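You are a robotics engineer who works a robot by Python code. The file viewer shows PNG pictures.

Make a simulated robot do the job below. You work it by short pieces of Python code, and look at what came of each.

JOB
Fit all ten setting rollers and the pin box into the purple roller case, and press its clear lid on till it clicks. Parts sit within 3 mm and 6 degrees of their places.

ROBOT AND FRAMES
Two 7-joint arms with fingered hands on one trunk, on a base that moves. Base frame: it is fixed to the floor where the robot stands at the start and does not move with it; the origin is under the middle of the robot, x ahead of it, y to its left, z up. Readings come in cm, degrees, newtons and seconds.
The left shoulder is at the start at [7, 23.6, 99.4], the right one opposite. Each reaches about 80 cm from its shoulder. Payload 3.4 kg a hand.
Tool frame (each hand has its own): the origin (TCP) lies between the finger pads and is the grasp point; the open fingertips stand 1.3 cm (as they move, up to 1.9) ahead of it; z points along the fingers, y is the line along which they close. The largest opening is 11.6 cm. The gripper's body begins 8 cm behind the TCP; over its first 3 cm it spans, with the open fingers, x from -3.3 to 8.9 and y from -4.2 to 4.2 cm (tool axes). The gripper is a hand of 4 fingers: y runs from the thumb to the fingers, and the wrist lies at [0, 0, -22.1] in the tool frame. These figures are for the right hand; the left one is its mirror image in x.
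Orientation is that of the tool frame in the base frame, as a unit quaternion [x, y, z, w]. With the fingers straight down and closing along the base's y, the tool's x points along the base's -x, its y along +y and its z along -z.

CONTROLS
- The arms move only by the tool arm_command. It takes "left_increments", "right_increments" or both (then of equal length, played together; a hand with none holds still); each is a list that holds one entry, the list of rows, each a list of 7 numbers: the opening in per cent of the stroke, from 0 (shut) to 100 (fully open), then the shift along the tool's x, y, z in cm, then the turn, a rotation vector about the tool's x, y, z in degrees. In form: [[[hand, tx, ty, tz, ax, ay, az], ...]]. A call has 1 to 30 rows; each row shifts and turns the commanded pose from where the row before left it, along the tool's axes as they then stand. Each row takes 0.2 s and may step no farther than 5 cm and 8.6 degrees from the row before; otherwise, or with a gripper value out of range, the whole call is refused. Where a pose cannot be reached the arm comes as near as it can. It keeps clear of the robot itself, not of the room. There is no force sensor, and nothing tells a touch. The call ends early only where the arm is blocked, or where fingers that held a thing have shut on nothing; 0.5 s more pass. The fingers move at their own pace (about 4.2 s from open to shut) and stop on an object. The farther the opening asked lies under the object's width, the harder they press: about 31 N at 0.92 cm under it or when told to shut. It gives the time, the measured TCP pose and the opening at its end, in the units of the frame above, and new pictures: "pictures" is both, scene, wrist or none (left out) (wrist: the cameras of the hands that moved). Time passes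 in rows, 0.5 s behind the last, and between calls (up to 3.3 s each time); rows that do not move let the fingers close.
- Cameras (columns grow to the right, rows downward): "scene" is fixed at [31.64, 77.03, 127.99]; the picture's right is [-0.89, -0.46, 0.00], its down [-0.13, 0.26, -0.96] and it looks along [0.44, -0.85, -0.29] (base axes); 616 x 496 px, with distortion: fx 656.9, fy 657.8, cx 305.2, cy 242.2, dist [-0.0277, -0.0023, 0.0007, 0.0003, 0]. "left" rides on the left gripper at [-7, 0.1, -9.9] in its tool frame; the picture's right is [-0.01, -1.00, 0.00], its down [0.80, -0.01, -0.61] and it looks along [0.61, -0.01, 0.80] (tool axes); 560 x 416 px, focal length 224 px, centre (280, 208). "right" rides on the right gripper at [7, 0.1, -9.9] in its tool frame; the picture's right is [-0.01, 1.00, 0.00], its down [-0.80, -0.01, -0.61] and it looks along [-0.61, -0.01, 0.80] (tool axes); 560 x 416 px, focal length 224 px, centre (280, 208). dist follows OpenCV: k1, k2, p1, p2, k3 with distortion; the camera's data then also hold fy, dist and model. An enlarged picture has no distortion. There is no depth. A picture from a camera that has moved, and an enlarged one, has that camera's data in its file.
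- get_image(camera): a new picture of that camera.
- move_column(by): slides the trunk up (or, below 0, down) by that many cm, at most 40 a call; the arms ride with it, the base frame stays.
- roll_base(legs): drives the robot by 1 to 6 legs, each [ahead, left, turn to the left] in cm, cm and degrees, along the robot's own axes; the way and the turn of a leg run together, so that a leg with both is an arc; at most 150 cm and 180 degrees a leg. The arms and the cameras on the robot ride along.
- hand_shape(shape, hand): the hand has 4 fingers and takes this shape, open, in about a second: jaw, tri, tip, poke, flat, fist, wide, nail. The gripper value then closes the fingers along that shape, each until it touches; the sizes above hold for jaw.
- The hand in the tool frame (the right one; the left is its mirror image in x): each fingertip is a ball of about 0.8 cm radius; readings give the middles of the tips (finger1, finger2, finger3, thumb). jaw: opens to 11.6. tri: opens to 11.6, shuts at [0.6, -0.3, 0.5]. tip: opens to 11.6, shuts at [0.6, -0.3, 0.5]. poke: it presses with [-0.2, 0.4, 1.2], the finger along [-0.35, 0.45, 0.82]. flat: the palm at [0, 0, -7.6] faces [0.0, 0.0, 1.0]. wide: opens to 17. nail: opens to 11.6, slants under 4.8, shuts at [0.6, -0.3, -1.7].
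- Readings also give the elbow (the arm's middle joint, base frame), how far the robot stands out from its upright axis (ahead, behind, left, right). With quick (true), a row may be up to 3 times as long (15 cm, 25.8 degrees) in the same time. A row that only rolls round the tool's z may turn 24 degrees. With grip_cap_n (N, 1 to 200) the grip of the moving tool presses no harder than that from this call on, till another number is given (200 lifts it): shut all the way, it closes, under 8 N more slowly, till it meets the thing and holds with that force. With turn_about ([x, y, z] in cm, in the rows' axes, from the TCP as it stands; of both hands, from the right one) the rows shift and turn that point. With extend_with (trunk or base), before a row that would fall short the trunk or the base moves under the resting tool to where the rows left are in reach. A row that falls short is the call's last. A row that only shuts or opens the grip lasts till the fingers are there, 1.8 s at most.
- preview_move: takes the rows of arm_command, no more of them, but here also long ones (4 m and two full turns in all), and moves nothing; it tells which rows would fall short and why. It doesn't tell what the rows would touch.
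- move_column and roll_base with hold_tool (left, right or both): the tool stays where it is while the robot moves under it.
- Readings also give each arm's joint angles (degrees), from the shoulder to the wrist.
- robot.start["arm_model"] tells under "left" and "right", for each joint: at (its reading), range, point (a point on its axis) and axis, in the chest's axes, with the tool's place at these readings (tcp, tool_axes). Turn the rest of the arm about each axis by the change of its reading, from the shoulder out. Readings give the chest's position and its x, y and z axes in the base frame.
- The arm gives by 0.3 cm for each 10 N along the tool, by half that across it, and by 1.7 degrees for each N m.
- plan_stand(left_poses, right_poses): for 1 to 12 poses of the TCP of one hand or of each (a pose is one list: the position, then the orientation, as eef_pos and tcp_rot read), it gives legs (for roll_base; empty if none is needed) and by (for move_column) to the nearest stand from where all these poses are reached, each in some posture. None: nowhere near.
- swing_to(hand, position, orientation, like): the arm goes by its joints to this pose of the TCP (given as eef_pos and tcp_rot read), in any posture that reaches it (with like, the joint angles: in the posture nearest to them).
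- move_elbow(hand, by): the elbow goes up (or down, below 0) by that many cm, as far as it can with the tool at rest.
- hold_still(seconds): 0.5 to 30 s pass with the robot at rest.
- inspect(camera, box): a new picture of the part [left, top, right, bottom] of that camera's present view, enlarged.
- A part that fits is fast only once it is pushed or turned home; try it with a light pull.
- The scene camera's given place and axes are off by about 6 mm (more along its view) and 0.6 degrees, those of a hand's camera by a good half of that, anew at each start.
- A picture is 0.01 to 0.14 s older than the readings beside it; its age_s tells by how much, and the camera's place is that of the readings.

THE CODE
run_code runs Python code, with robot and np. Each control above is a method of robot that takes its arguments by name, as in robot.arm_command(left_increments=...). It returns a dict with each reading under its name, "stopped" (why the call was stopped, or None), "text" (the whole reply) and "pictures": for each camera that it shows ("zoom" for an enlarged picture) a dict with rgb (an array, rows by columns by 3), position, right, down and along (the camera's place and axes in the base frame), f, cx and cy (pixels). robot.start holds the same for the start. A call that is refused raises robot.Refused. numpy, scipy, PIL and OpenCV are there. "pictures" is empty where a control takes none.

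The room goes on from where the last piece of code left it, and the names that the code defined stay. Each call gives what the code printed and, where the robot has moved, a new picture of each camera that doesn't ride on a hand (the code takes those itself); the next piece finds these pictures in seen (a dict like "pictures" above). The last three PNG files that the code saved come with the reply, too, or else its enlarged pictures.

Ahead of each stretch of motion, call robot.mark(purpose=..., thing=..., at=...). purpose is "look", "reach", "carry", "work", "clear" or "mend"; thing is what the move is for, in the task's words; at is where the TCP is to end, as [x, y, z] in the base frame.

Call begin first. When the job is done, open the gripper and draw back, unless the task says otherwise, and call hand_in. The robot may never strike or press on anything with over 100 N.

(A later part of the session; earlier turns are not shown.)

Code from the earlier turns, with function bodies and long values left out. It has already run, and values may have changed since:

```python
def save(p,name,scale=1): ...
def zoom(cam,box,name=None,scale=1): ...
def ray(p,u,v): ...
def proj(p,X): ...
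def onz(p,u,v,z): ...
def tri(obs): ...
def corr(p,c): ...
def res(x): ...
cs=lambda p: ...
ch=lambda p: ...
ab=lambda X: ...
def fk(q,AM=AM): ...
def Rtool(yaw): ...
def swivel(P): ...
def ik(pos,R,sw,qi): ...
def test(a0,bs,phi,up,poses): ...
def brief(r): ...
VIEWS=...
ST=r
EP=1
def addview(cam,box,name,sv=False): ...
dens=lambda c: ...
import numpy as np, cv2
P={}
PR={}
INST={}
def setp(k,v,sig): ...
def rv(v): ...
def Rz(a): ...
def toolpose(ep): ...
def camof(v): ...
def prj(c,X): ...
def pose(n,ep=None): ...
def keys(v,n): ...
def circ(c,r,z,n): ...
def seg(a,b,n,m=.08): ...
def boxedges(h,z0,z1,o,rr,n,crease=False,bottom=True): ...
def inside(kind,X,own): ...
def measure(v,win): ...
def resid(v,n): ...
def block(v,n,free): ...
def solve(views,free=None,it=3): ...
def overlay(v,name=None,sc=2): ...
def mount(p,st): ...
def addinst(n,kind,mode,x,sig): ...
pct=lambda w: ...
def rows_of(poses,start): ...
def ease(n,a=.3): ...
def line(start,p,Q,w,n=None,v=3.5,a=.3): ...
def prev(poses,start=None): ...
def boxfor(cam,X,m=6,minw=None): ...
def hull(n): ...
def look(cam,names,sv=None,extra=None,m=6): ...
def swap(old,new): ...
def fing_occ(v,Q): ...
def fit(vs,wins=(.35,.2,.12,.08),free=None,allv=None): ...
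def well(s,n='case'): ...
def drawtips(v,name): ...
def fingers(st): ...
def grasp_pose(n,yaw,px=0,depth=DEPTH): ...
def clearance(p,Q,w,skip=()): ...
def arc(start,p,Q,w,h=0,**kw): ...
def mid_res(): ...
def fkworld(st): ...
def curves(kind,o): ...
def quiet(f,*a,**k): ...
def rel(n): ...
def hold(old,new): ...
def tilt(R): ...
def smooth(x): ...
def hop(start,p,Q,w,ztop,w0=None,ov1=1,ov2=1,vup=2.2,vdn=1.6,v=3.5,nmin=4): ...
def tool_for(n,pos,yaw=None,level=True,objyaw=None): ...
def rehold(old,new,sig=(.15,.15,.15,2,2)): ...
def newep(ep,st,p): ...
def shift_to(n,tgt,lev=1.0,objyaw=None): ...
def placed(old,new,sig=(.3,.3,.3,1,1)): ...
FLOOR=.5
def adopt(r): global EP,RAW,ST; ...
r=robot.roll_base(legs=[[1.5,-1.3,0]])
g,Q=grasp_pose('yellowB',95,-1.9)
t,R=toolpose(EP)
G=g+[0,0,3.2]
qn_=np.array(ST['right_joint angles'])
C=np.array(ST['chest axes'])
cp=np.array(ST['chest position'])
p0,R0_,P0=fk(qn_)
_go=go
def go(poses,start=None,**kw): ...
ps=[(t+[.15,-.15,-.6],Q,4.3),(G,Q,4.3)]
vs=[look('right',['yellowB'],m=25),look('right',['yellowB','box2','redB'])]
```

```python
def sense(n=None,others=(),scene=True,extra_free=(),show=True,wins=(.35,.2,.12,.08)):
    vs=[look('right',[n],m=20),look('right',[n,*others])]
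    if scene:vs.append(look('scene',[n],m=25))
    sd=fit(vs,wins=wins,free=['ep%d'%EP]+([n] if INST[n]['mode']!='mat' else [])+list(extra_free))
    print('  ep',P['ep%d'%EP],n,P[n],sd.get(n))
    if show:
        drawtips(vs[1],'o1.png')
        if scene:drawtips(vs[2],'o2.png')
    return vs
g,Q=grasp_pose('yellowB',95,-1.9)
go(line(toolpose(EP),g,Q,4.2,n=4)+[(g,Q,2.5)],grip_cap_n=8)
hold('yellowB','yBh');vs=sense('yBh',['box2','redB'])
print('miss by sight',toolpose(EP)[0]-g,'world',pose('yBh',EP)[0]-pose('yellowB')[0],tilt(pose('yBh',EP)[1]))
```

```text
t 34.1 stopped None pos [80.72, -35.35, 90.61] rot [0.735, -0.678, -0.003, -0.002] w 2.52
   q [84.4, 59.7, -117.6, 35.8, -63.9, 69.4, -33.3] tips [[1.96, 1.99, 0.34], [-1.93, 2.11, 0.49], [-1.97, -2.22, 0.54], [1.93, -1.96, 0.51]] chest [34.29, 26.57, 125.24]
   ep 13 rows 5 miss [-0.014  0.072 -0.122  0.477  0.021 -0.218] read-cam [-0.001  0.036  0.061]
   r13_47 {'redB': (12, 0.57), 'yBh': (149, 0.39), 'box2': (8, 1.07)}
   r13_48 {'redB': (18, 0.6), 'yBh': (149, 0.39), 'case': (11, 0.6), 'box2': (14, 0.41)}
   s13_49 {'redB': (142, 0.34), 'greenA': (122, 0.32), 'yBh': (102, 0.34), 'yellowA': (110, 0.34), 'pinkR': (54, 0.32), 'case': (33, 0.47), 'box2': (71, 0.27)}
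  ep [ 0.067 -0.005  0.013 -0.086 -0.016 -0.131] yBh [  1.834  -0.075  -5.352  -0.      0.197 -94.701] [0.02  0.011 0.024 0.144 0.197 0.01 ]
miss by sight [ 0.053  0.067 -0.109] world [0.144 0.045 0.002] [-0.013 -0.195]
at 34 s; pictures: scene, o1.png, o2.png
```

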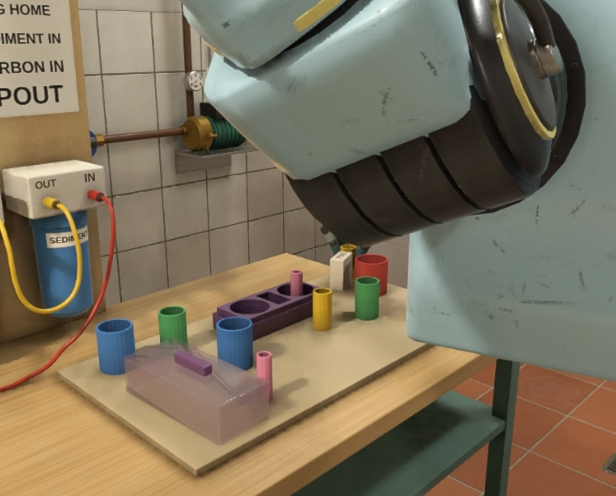

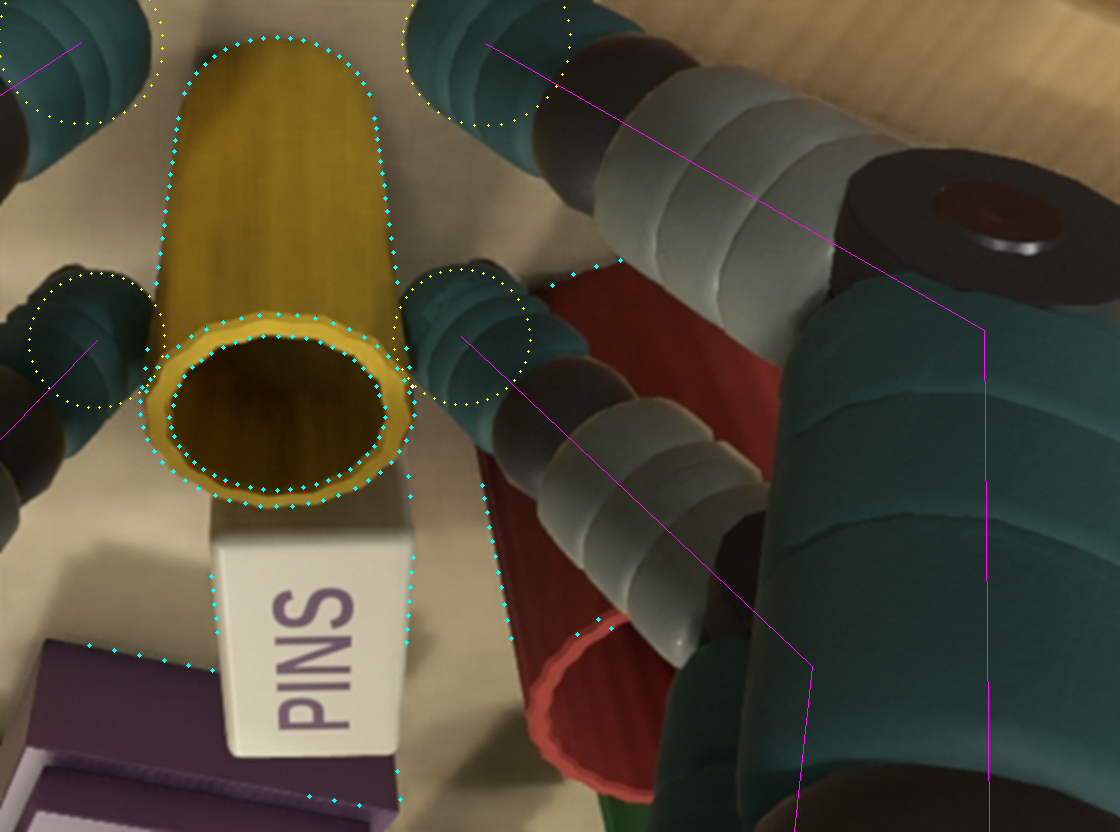

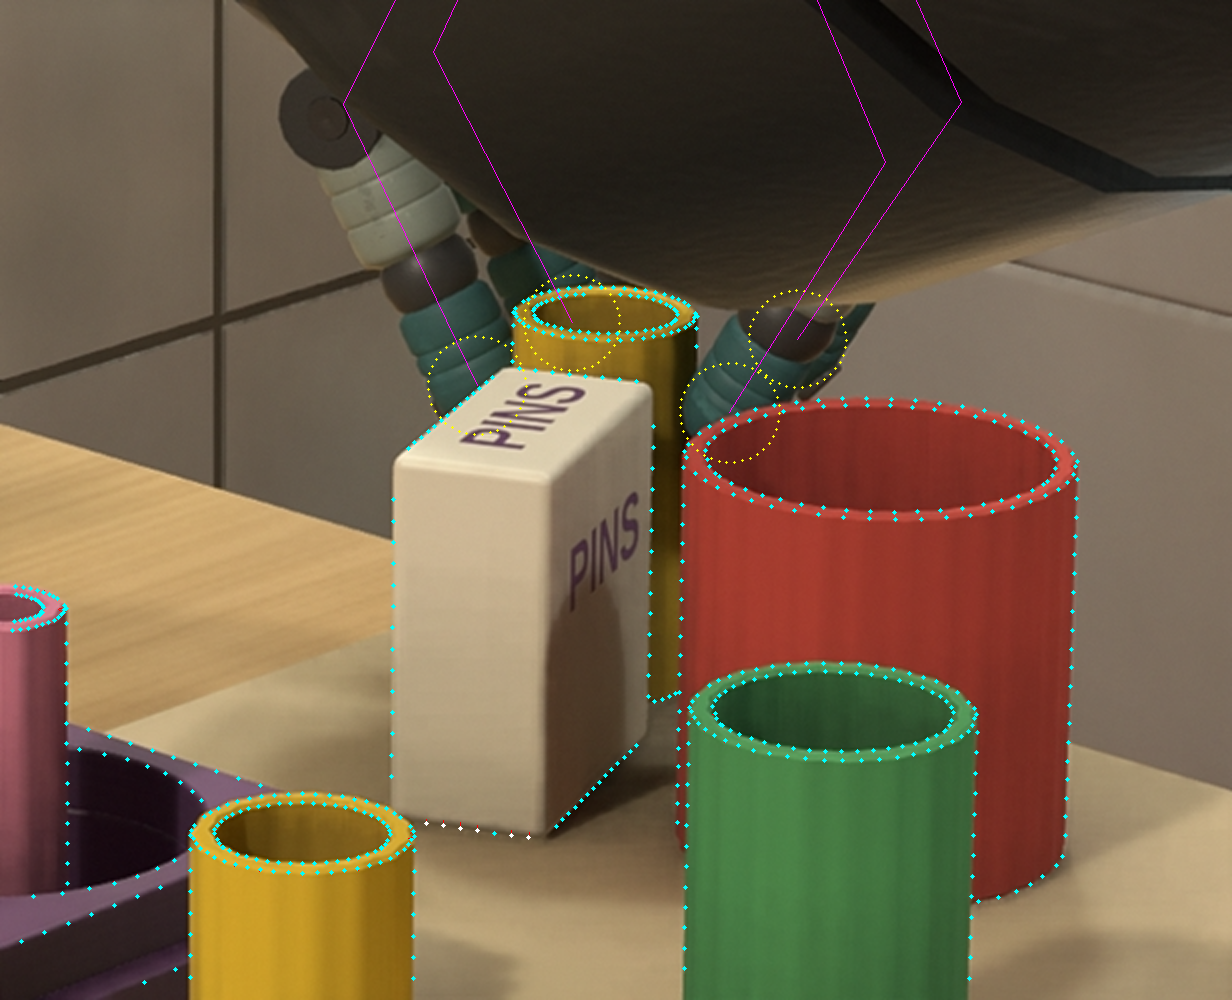

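```python
def carry_to(n,pos,yaw,w,zb=93.4,thing='',objyaw=None,ov1=0):
    g,Q=tool_for(n,pos,yaw,objyaw=objyaw)
    robot.mark(purpose='carry',thing=thing,at=[float(g[0]),float(g[1]),float(g[2]-pos[2]+P['zm'][0]+FLOOR)])
    go(hop(toolpose(EP),g,Q,w,g[2]-pos[2]+zb,ov1=ov1,ov2=1));return g
CNT=[0]
def re(n,**k):
    CNT[0]+=1;m=n.split('#')[0]+'#%d'%CNT[0];rehold(n,m,**k);return m
def report(n,inner,s,g=None):
    p,Q=pose(n,EP);w=well(s)+[0,0,FLOOR];tx='bottom-well %s tilt %s'%(p-w,tilt(Q))
    if inner:
        pi,Qi=pose(inner);top=pi+Qi[:,2]*P['H'][0];at=p+Q[:,2]*max(0,top[2]-p[2])
        tx+=' | vs inner top %s gap %.2f | inner-well %s tilt %s'%((at-top)[:2],p[2]-top[2],pi-w,tilt(Qi))
    if g is not None:tx+=' | miss %s'%(toolpose(EP)[0]-g)
    print(tx)
pk=pose('pinkR')[0];aim=pk+.25*(well(-1)-pk);aim[2]=pk[2]
g=carry_to('yBh',aim+[0,0,6.29+.7],95,2.5,thing='yellow setting roller')
h=re('yBh');vs=sense(h,['case']);report(h,'pinkR',-1,g)
```

```text
t 37.3 stopped None pos [81.93, -16.56, 98.41] rot [0.738, -0.674, 0.0, 0.001] w 2.52
   q [105.9, 69.5, -118.7, 88.0, -84.0, 76.5, 10.7] tips [[1.96, 1.99, 0.34], [-1.93, 2.11, 0.49], [-1.91, -2.1, 0.4], [1.93, -1.96, 0.51]] chest [34.26, 26.66, 125.39]
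   ep 14 rows 14 miss [-0.022  0.232  0.194 -0.263  0.092  0.197] read-cam [-0.075 -0.016  0.167]
   r14_50 {'yBh#1': (149, 0.51), 'yellowA': (57, 0.25), 'pinkR': (38, 0.3), 'blueA': (22, 0.29), 'greenB': (6, 0.48), 'case': (43, 0.68)}
   r14_51 {'greenA': (29, 0.61), 'yBh#1': (149, 0.47), 'yellowA': (56, 0.44), 'pinkR': (55, 0.35), 'blueA': (9, 0.1), 'case': (101, 0.41)}
   s14_52 {'yBh#1': (149, 0.36), 'yellowA': (72, 0.34), 'pinkR': (82, 0.38), 'case': (49, 0.26), 'box2': (52, 0.15)}
  ep [-0.063 -0.038  0.009  0.002 -0.07  -0.025] yBh#1 [  1.82   -0.09   -5.31   -0.794   0.42  -94.701] [0.017 0.01  0.016 0.134 0.184 0.01 ]
bottom-well [-0.191  0.114  7.218] tilt [-0.789  0.411] | vs inner top [-0.041  0.192] gap 0.94 | inner-well [-0.154 -0.057 -0.008] tilt [ 0.031 -0.188] | miss [-0.084  0.193  0.204]
at 37 s; pictures: scene, o1.png, o2.png
```

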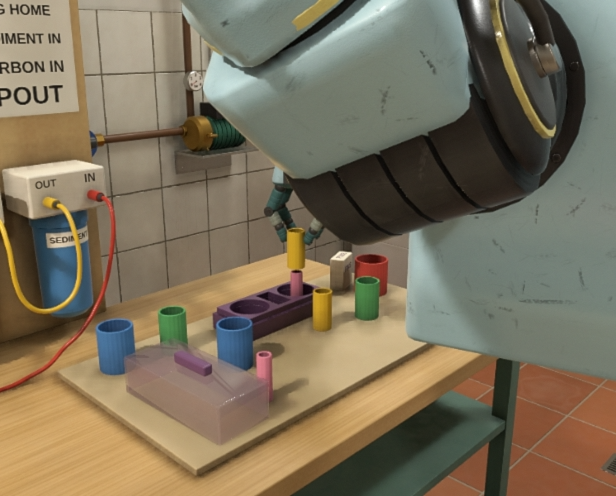

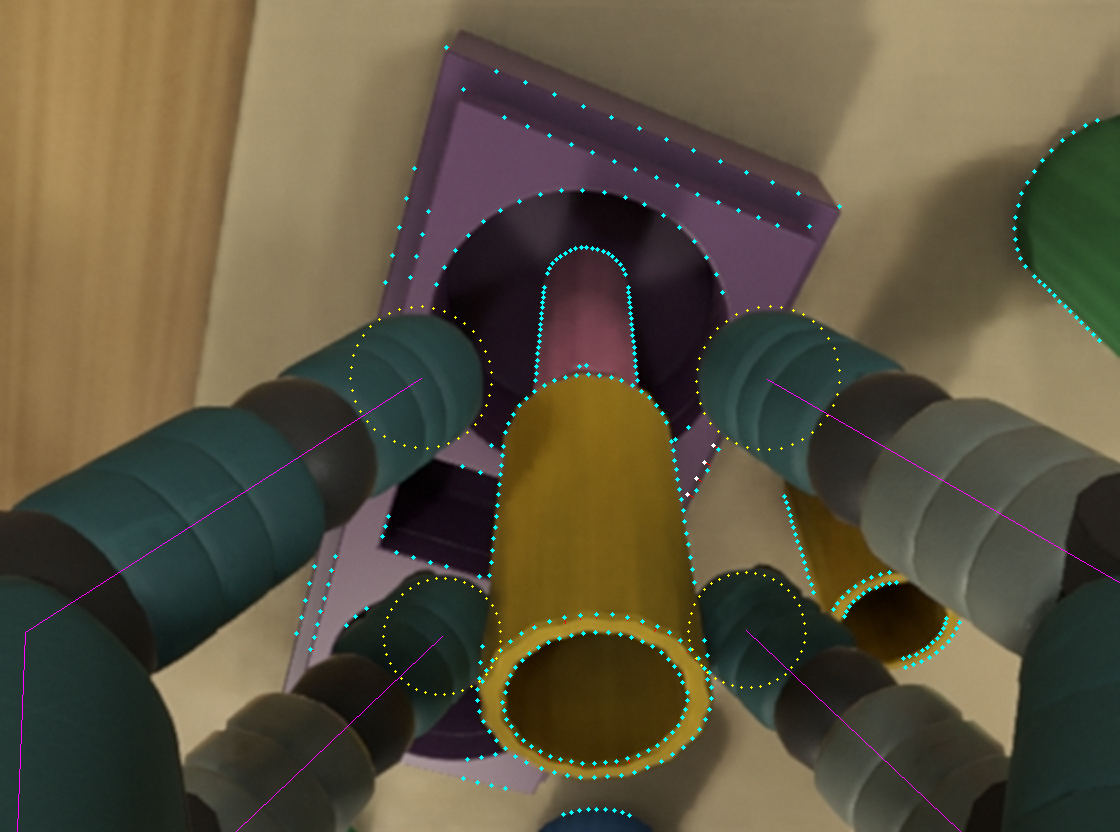

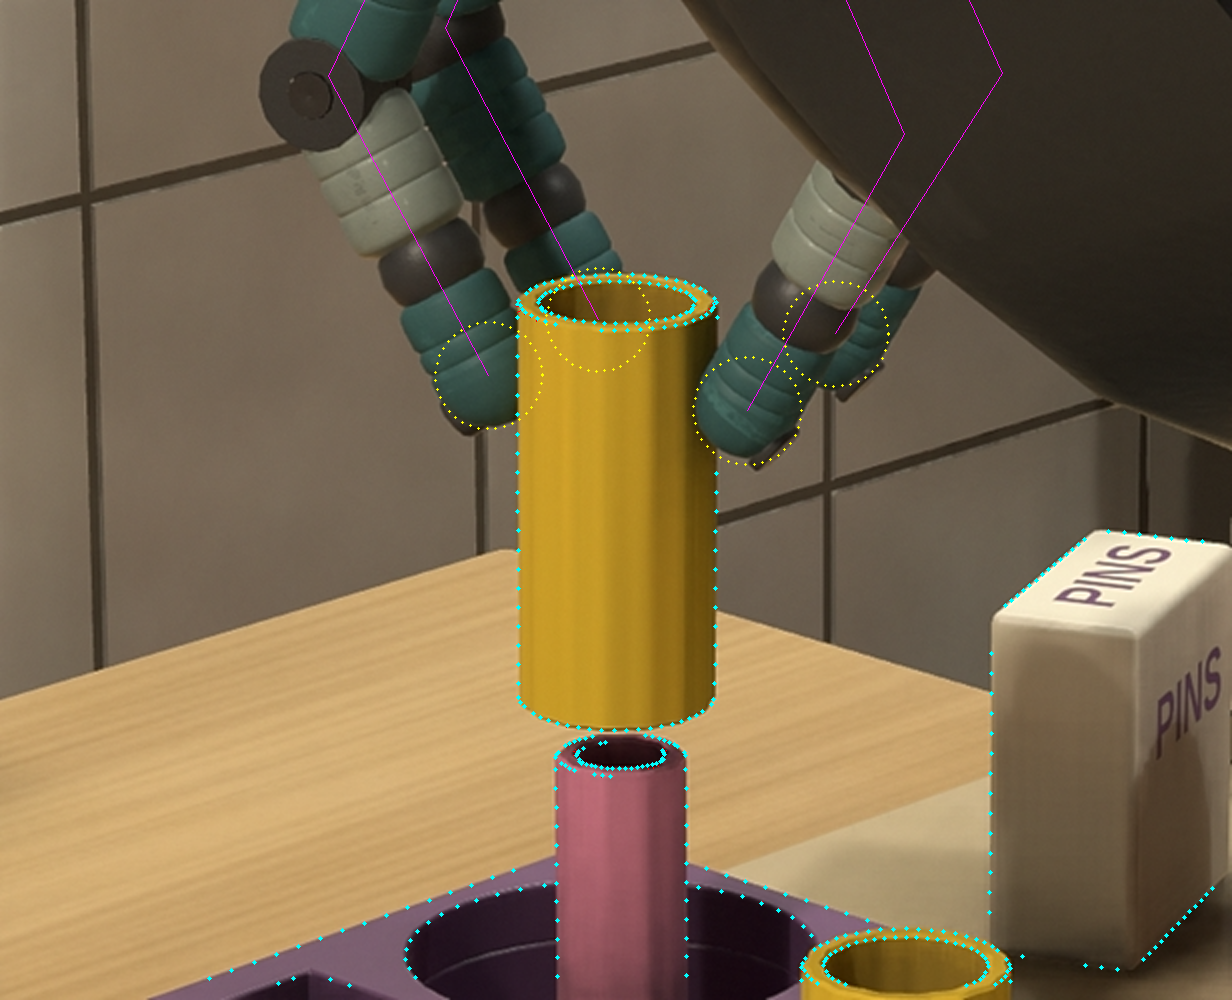

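```python
def settle(n):
    PR[n][0][3:5]=0;PR[n][1][3:5]=.05
settle('pinkR');solve(VIEWS[-9:],['pinkR'])
pk=pose('pinkR')[0];print(pk-well(-1))
g,Q=shift_to(h,pk+[0,0,6.29+.25],.5)
go(line(toolpose(EP),g,Q,2.5,n=2))
h=re(h);vs=sense(h,['case']);report(h,'pinkR',-1,g)
```

```text
[-0.148 -0.075  0.498]
t 38.3 stopped None pos [82.08, -16.79, 97.46] rot [0.739, -0.674, -0.003, 0.0] w 2.47
   q [104.6, 68.9, -118.8, 86.4, -83.2, 75.4, 9.6] tips [[1.96, 1.99, 0.34], [-2.0, 2.08, 0.51], [-1.92, -2.09, 0.49], [1.93, -1.96, 0.51]] chest [34.25, 26.67, 125.39]
   ep 15 rows 2 miss [ 0.177  0.046 -0.102  0.42  -0.146 -0.01 ] read-cam [-0.118 -0.045 -0.002]
   r15_53 {'yBh#2': (146, 0.57), 'yellowA': (65, 0.43), 'pinkR': (27, 0.39), 'blueA': (19, 0.23), 'greenB': (5, 0.47), 'case': (42, 0.46)}
   r15_54 {'greenA': (29, 0.49), 'yBh#2': (146, 0.5), 'yellowA': (67, 0.43), 'pinkR': (46, 0.33), 'blueA': (13, 0.1), 'case': (98, 0.26)}
   s15_55 {'yBh#2': (152, 0.34), 'yellowA': (102, 0.32), 'pinkR': (26, 0.45), 'case': (83, 0.23), 'box2': (52, 0.11)}
  ep [-0.098 -0.027 -0.038 -0.084 -0.031 -0.021] yBh#2 [  1.827  -0.004  -5.347   0.455   0.437 -94.701] [0.017 0.011 0.016 0.137 0.184 0.01 ]
bottom-well [-0.138 -0.026  6.371] tilt [ 0.671 -0.001] | vs inner top [0.011 0.05 ] gap 0.09 | inner-well [-0.148 -0.075 -0.002] tilt [-0.001 -0.005] | miss [ 0.079  0.019 -0.14 ]
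at 38 s; pictures: scene, o1.png, o2.png
```

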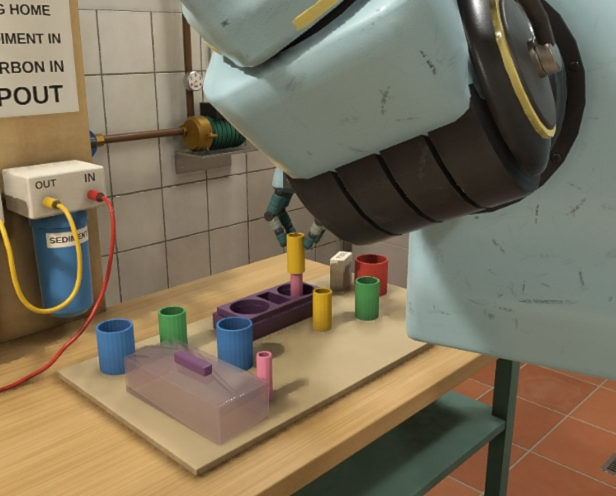

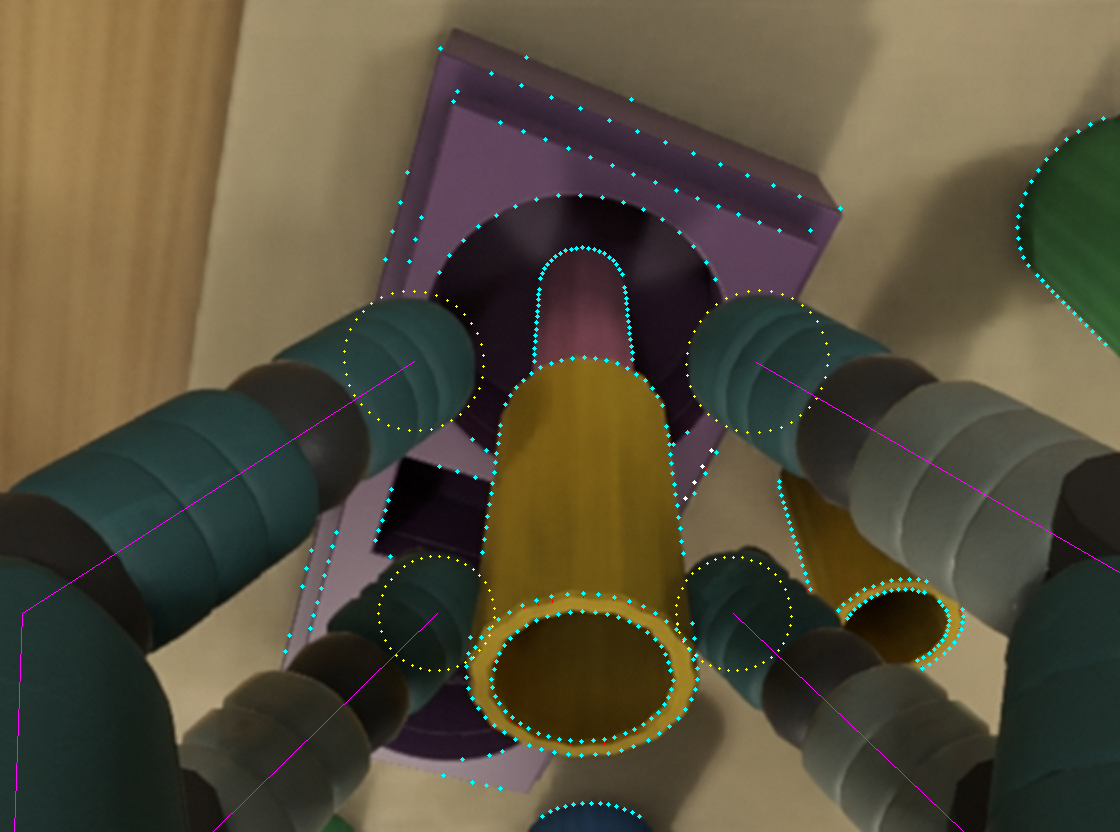

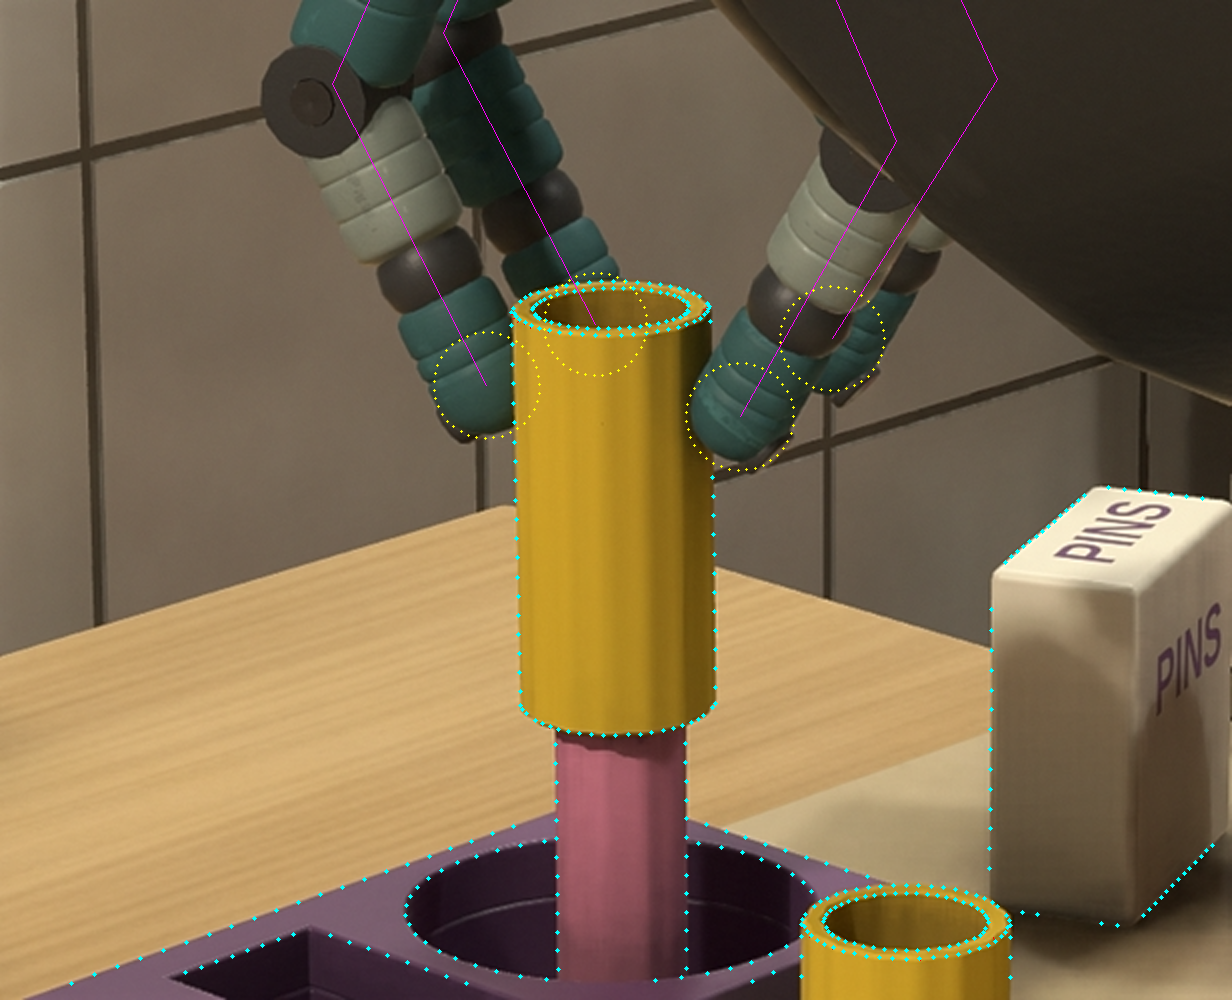

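```python
def enter(h,inner,s,w,xy,depth=1.0):
    z0=P[h][2];top=pose(inner)[0][2]+6.29
    g,Q=shift_to(h,[xy[0],xy[1],top-depth],0)
    go(line(toolpose(EP),g,Q,w,n=3))
    h=re(h,sig=(.3,.3,.5,3,3));vs=quiet(sense,h,['case']);print(P[h]);report(h,inner,s,g)
    ok=abs(P[h][2]-z0)<.2 and abs(toolpose(EP)[0][2]-g[2])<.3 and np.abs(tilt(pose(h,EP)[1])).max()<2.5
    return h,ok
def lower(h,inner,s,w,xy,above=.2,n=7,lev=0):
    g,Q=shift_to(h,[xy[0],xy[1],P['zm'][0]+FLOOR+above],lev)
    go(line(toolpose(EP),g,Q,w,n=n))
    h=re(h,sig=(.3,.3,.5,3,3));vs=sense(h,['case']);report(h,inner,s,g);return h
h,ok=enter(h,'pinkR',-1,2.5,pk[:2]+[.01,.03])
if ok:h=lower(h,'pinkR',-1,2.5,(pk+.6*(well(-1)-pk))[:2])
```

```text
t 39.3 stopped None pos [82.0, -16.86, 96.53] rot [0.738, -0.675, -0.005, 0.0] w 2.48
   q [103.3, 68.7, -119.0, 86.0, -83.4, 74.0, 9.5] tips [[1.96, 1.99, 0.34], [-1.93, 2.12, 0.5], [-1.92, -2.09, 0.49], [1.93, -1.96, 0.51]] chest [34.26, 26.66, 125.39]
   ep 16 rows 3 miss [-0.064 -0.087  0.056 -0.048  0.091  0.115] read-cam [-0.036  0.019  0.134]
[  1.813   0.012  -5.304   0.429   0.356 -94.701]
bottom-well [-0.21  -0.093  5.424] tilt [ 0.717 -0.075] | vs inner top [-0.051 -0.018] gap -0.86 | inner-well [-0.148 -0.075 -0.002] tilt [-0.001 -0.005] | miss [-0.051 -0.03   0.093]
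t 41.3 stopped None pos [82.21, -16.7, 91.11] rot [0.738, -0.675, -0.005, 0.0] w 2.48
   q [97.6, 64.9, -122.6, 82.0, -82.1, 65.3, 8.6] tips [[1.96, 1.99, 0.34], [-1.93, 2.12, 0.5], [-1.87, -2.01, 0.52], [1.93, -1.96, 0.51]] chest [34.23, 26.69, 125.38]
   ep 17 rows 7 miss [ 0.034  0.088 -0.169  0.005 -0.105  0.076] read-cam [-0.024 -0.029  0.07 ]
   r17_59 {'yBh#4': (131, 0.4), 'yellowA': (10, 0.45), 'pinkR': (95, 0.47), 'case': (54, 0.65)}
   r17_60 {'greenA': (16, 0.19), 'yBh#4': (130, 0.44), 'yellowA': (16, 0.16), 'pinkR': (95, 0.39), 'blueA': (19, 0.44), 'greenB': (10, 0.55), 'case': (88, 0.47)}
   s17_61 {'yBh#4': (100, 0.39), 'yellowA': (159, 0.36), 'pinkR': (82, 0.31), 'blueA': (40, 0.3), 'case': (165, 0.35), 'box2': (41, 0.15)}
  ep [-0.05  -0.048 -0.076 -0.     0.101 -0.058] yBh#4 [  1.826  -0.005  -5.26   -0.24    0.405 -94.701] [0.023 0.015 0.015 0.176 0.224 0.01 ]
bottom-well [-0.06   0.025 -0.001] tilt [ 0.043 -0.092] | vs inner top [0.094 0.09 ] gap -6.28 | inner-well [-0.148 -0.075 -0.002] tilt [-0.001 -0.005] | miss [-0.016  0.04  -0.245]
at 41 s; pictures: scene, o1.png, o2.png
```

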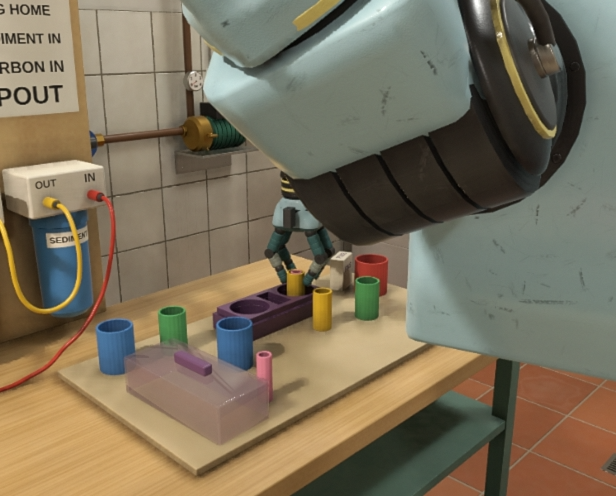

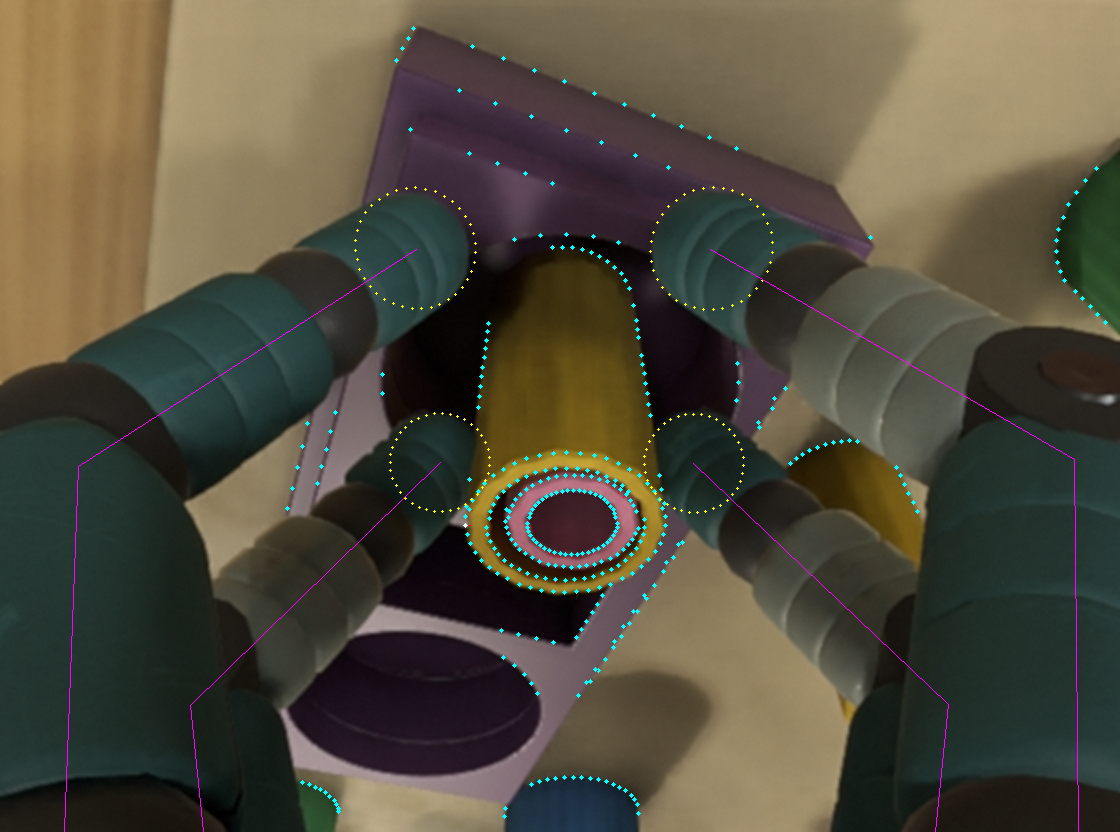

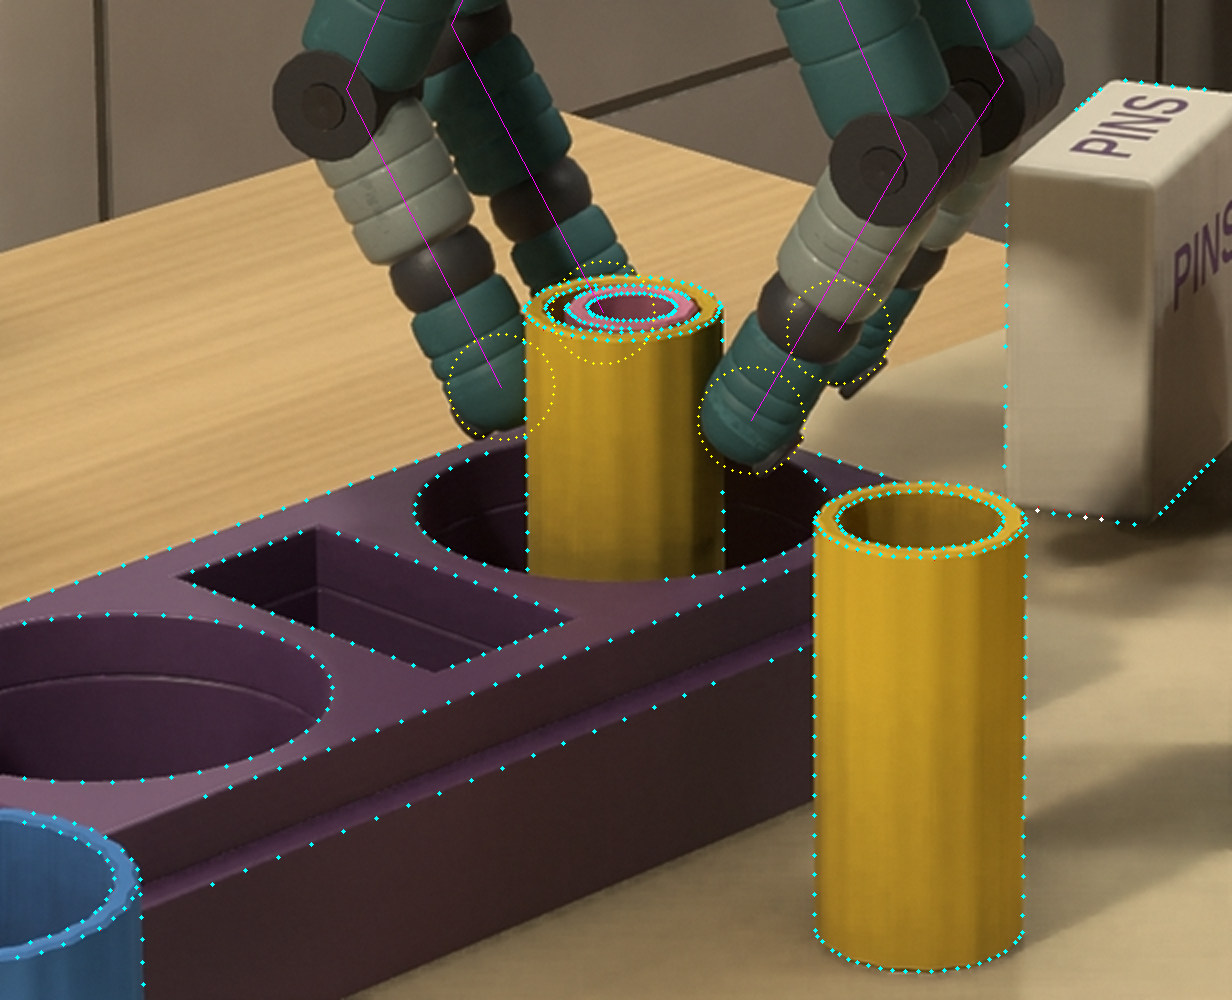

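```python
def release(h,new,w,thing,others=('case',)):
    t,R=toolpose(EP);robot.mark(purpose='clear',thing=thing,at=(t+[0,0,4]).tolist())
    go([(t,R,w)]);placed(h,new);vs=quiet(sense,new,list(others));print(new,P[new]);return vs
vs=release(h,'yellowR',4.4,'yellow setting roller');report('yellowR','pinkR',-1);settle('yellowR');solve(vs,['yellowR'])
yaw=P['box2'][2]-90
g,Q=grasp_pose('box2',yaw,1.9,1.2);print(g,clearance(g,Q,6.4))
robot.mark(purpose='reach',thing='pin box',at=g.tolist())
go(hop(toolpose(EP),g+[0,0,3.3],Q,6.4,95.0,ov1=0,ov2=2))
vs=sense('box2',['redB','case']);print('miss',toolpose(EP)[0]-g)
```

```text
t 42.4 stopped None pos [82.13, -16.82, 90.88] rot [0.738, -0.675, -0.005, 0.0] w 4.39
   q [97.6, 64.9, -122.6, 82.0, -82.2, 65.2, 8.7] tips [[1.91, 3.02, 0.45], [-1.96, 2.97, 0.47], [-1.87, -3.03, 0.39], [1.93, -3.01, 0.56]] chest [34.26, 26.67, 125.38]
   ep 18 rows 1 miss [-0.051 -0.113 -0.073 -0.006  0.032  0.04 ] read-cam [-0.003  0.012 -0.011]
yellowR [ 81.997 -14.862  85.719   0.128   0.056  -0.   ]
bottom-well [-0.058  0.02  -0.002] tilt [ 0.056 -0.128] | vs inner top [0.096 0.082] gap -6.29 | inner-well [-0.148 -0.075 -0.002] tilt [-0.001 -0.005]
[ 81.776 -28.479  90.501] {'box2': 0.6}
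t 46.7 stopped None pos [81.9, -28.64, 93.96] rot [-0.046, 0.999, -0.002, 0.0] w 6.37
   q [97.5, 67.7, -120.5, 62.7, -76.5, 70.6, 76.3] tips [[1.97, 4.02, 0.51], [-1.89, 4.05, 0.57], [-1.92, -4.01, 0.47], [1.84, -4.05, 0.44]] chest [34.33, 26.61, 125.45]
   ep 19 rows 19 miss [-0.035 -0.291  0.132 -0.351  0.024 -0.027] read-cam [0.159 0.129 0.026]
   r19_65 {'redB': (12, 0.35), 'box2': (72, 0.31)}
   r19_66 {'redB': (50, 0.31), 'yellowR': (100, 0.59), 'yellowA': (19, 0.5), 'pinkR': (69, 0.36), 'case': (89, 0.41), 'box2': (72, 0.42)}
   s19_67 {'redB': (143, 0.32), 'greenA': (136, 0.26), 'yellowR': (107, 0.35), 'yellowA': (123, 0.32), 'pinkR': (82, 0.34), 'case': (45, 0.2), 'box2': (64, 0.15)}
  ep [ 0.115  0.023  0.038  0.017  0.052 -0.052] box2 [ 79.885 -28.658  95.43 ] None
miss [ 0.08  -0.268  3.47 ]
at 47 s; pictures: scene, o1.png, o2.png
```

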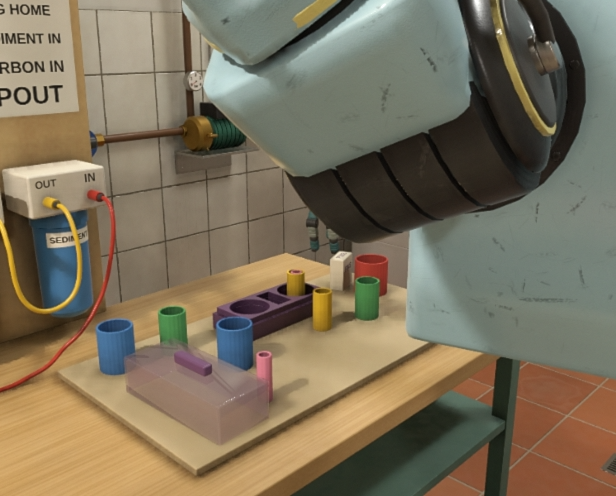

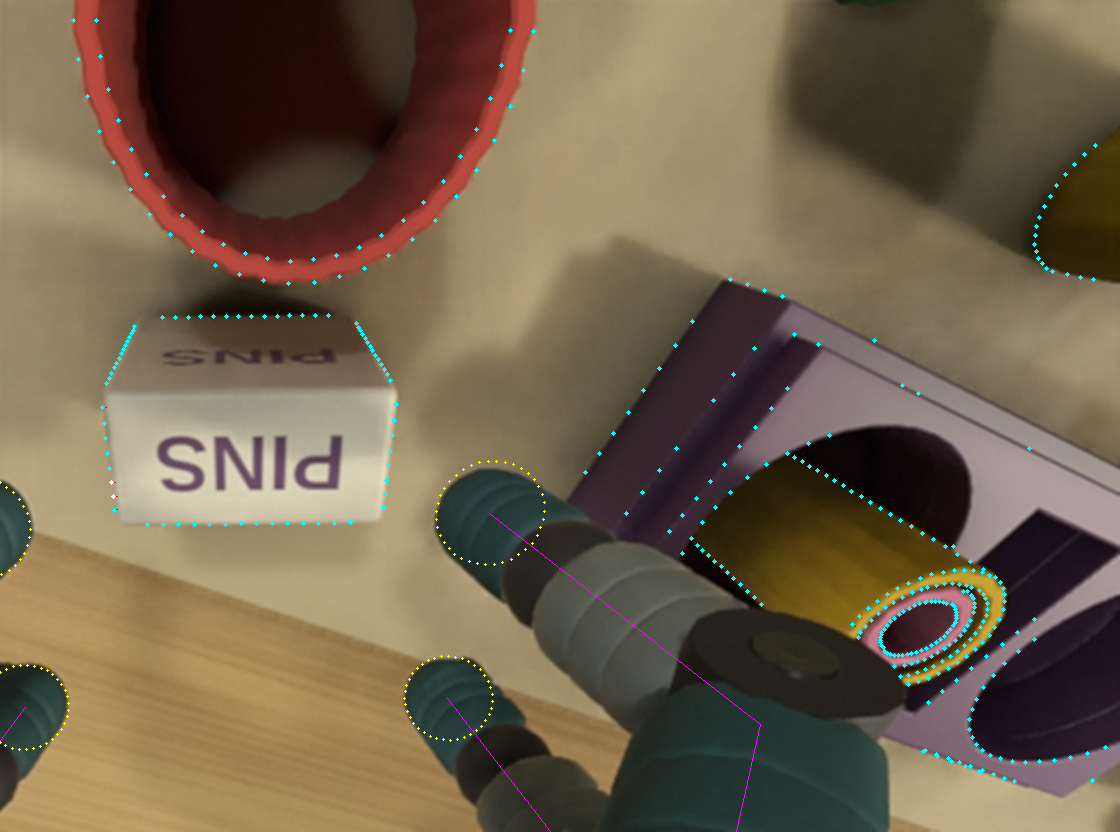

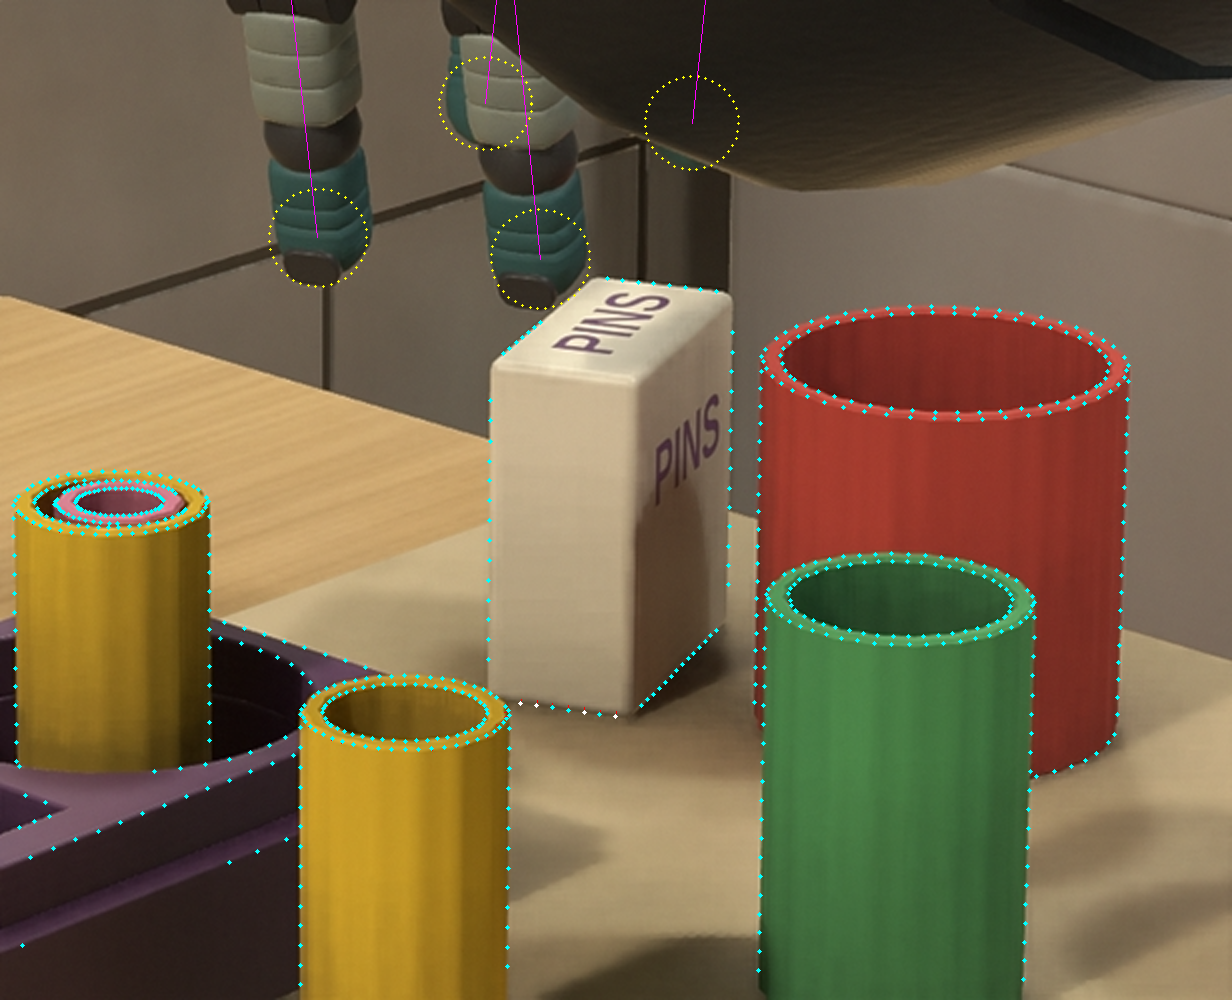

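```python
sd=solve(VIEWS);print(P['hand'],P['box2'],P['case'],P['bdim'])
g,Q=grasp_pose('box2',P['box2'][2]-90,1.9,1.2)
go(line(toolpose(EP),g,Q,6.4,n=4)+[(g,Q,4.65)],grip_cap_n=12)
hold('box2','boxh');vs=sense('boxh',['redB','case'])
print('miss by sight',toolpose(EP)[0]-g,'world',pose('boxh',EP)[0]-pose('box2')[0],tilt(pose('boxh',EP)[1]))
```

```text
[-0.101 -0.055  0.182 -0.175  0.174  0.037] [ 79.869 -28.645  95.351] [83.48  -9.878 74.025] [2.588 1.289 5.977]
t 49.2 stopped None pos [81.58, -28.32, 90.66] rot [-0.047, 0.999, 0.0, 0.0] w 4.54
   q [94.0, 65.1, -123.7, 60.3, -72.5, 65.0, 75.0] tips [[1.87, 3.32, 0.4], [-1.93, 2.61, 0.45], [-1.9, -2.53, 0.37], [1.87, -3.12, 0.47]] chest [34.35, 26.6, 125.45]
   ep 20 rows 5 miss [-0.111  0.161  0.145 -0.074 -0.087  0.091] read-cam [-0.07  -0.013  0.   ]
   r20_68 {'redB': (10, 0.58), 'boxh': (72, 0.24)}
   r20_69 {'redB': (46, 0.35), 'yellowR': (85, 0.55), 'pinkR': (67, 0.52), 'case': (66, 0.64), 'boxh': (72, 0.49)}
   s20_70 {'redB': (143, 0.32), 'greenA': (136, 0.26), 'yellowR': (107, 0.31), 'yellowA': (123, 0.34), 'pinkR': (80, 0.36), 'case': (49, 0.25), 'boxh': (54, 0.32)}
  ep [ 0.163 -0.074 -0.057 -0.059  0.059 -0.082] boxh [-1.998 -0.005 -5.373 -0.244  0.209 89.988] [0.013 0.021 0.022 0.277 0.221 0.302]
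miss by sight [0.052 0.086 0.088] world [-0.042  0.06  -0.006] [0.157 0.395]
at 49 s; pictures: scene, o1.png, o2.png
```

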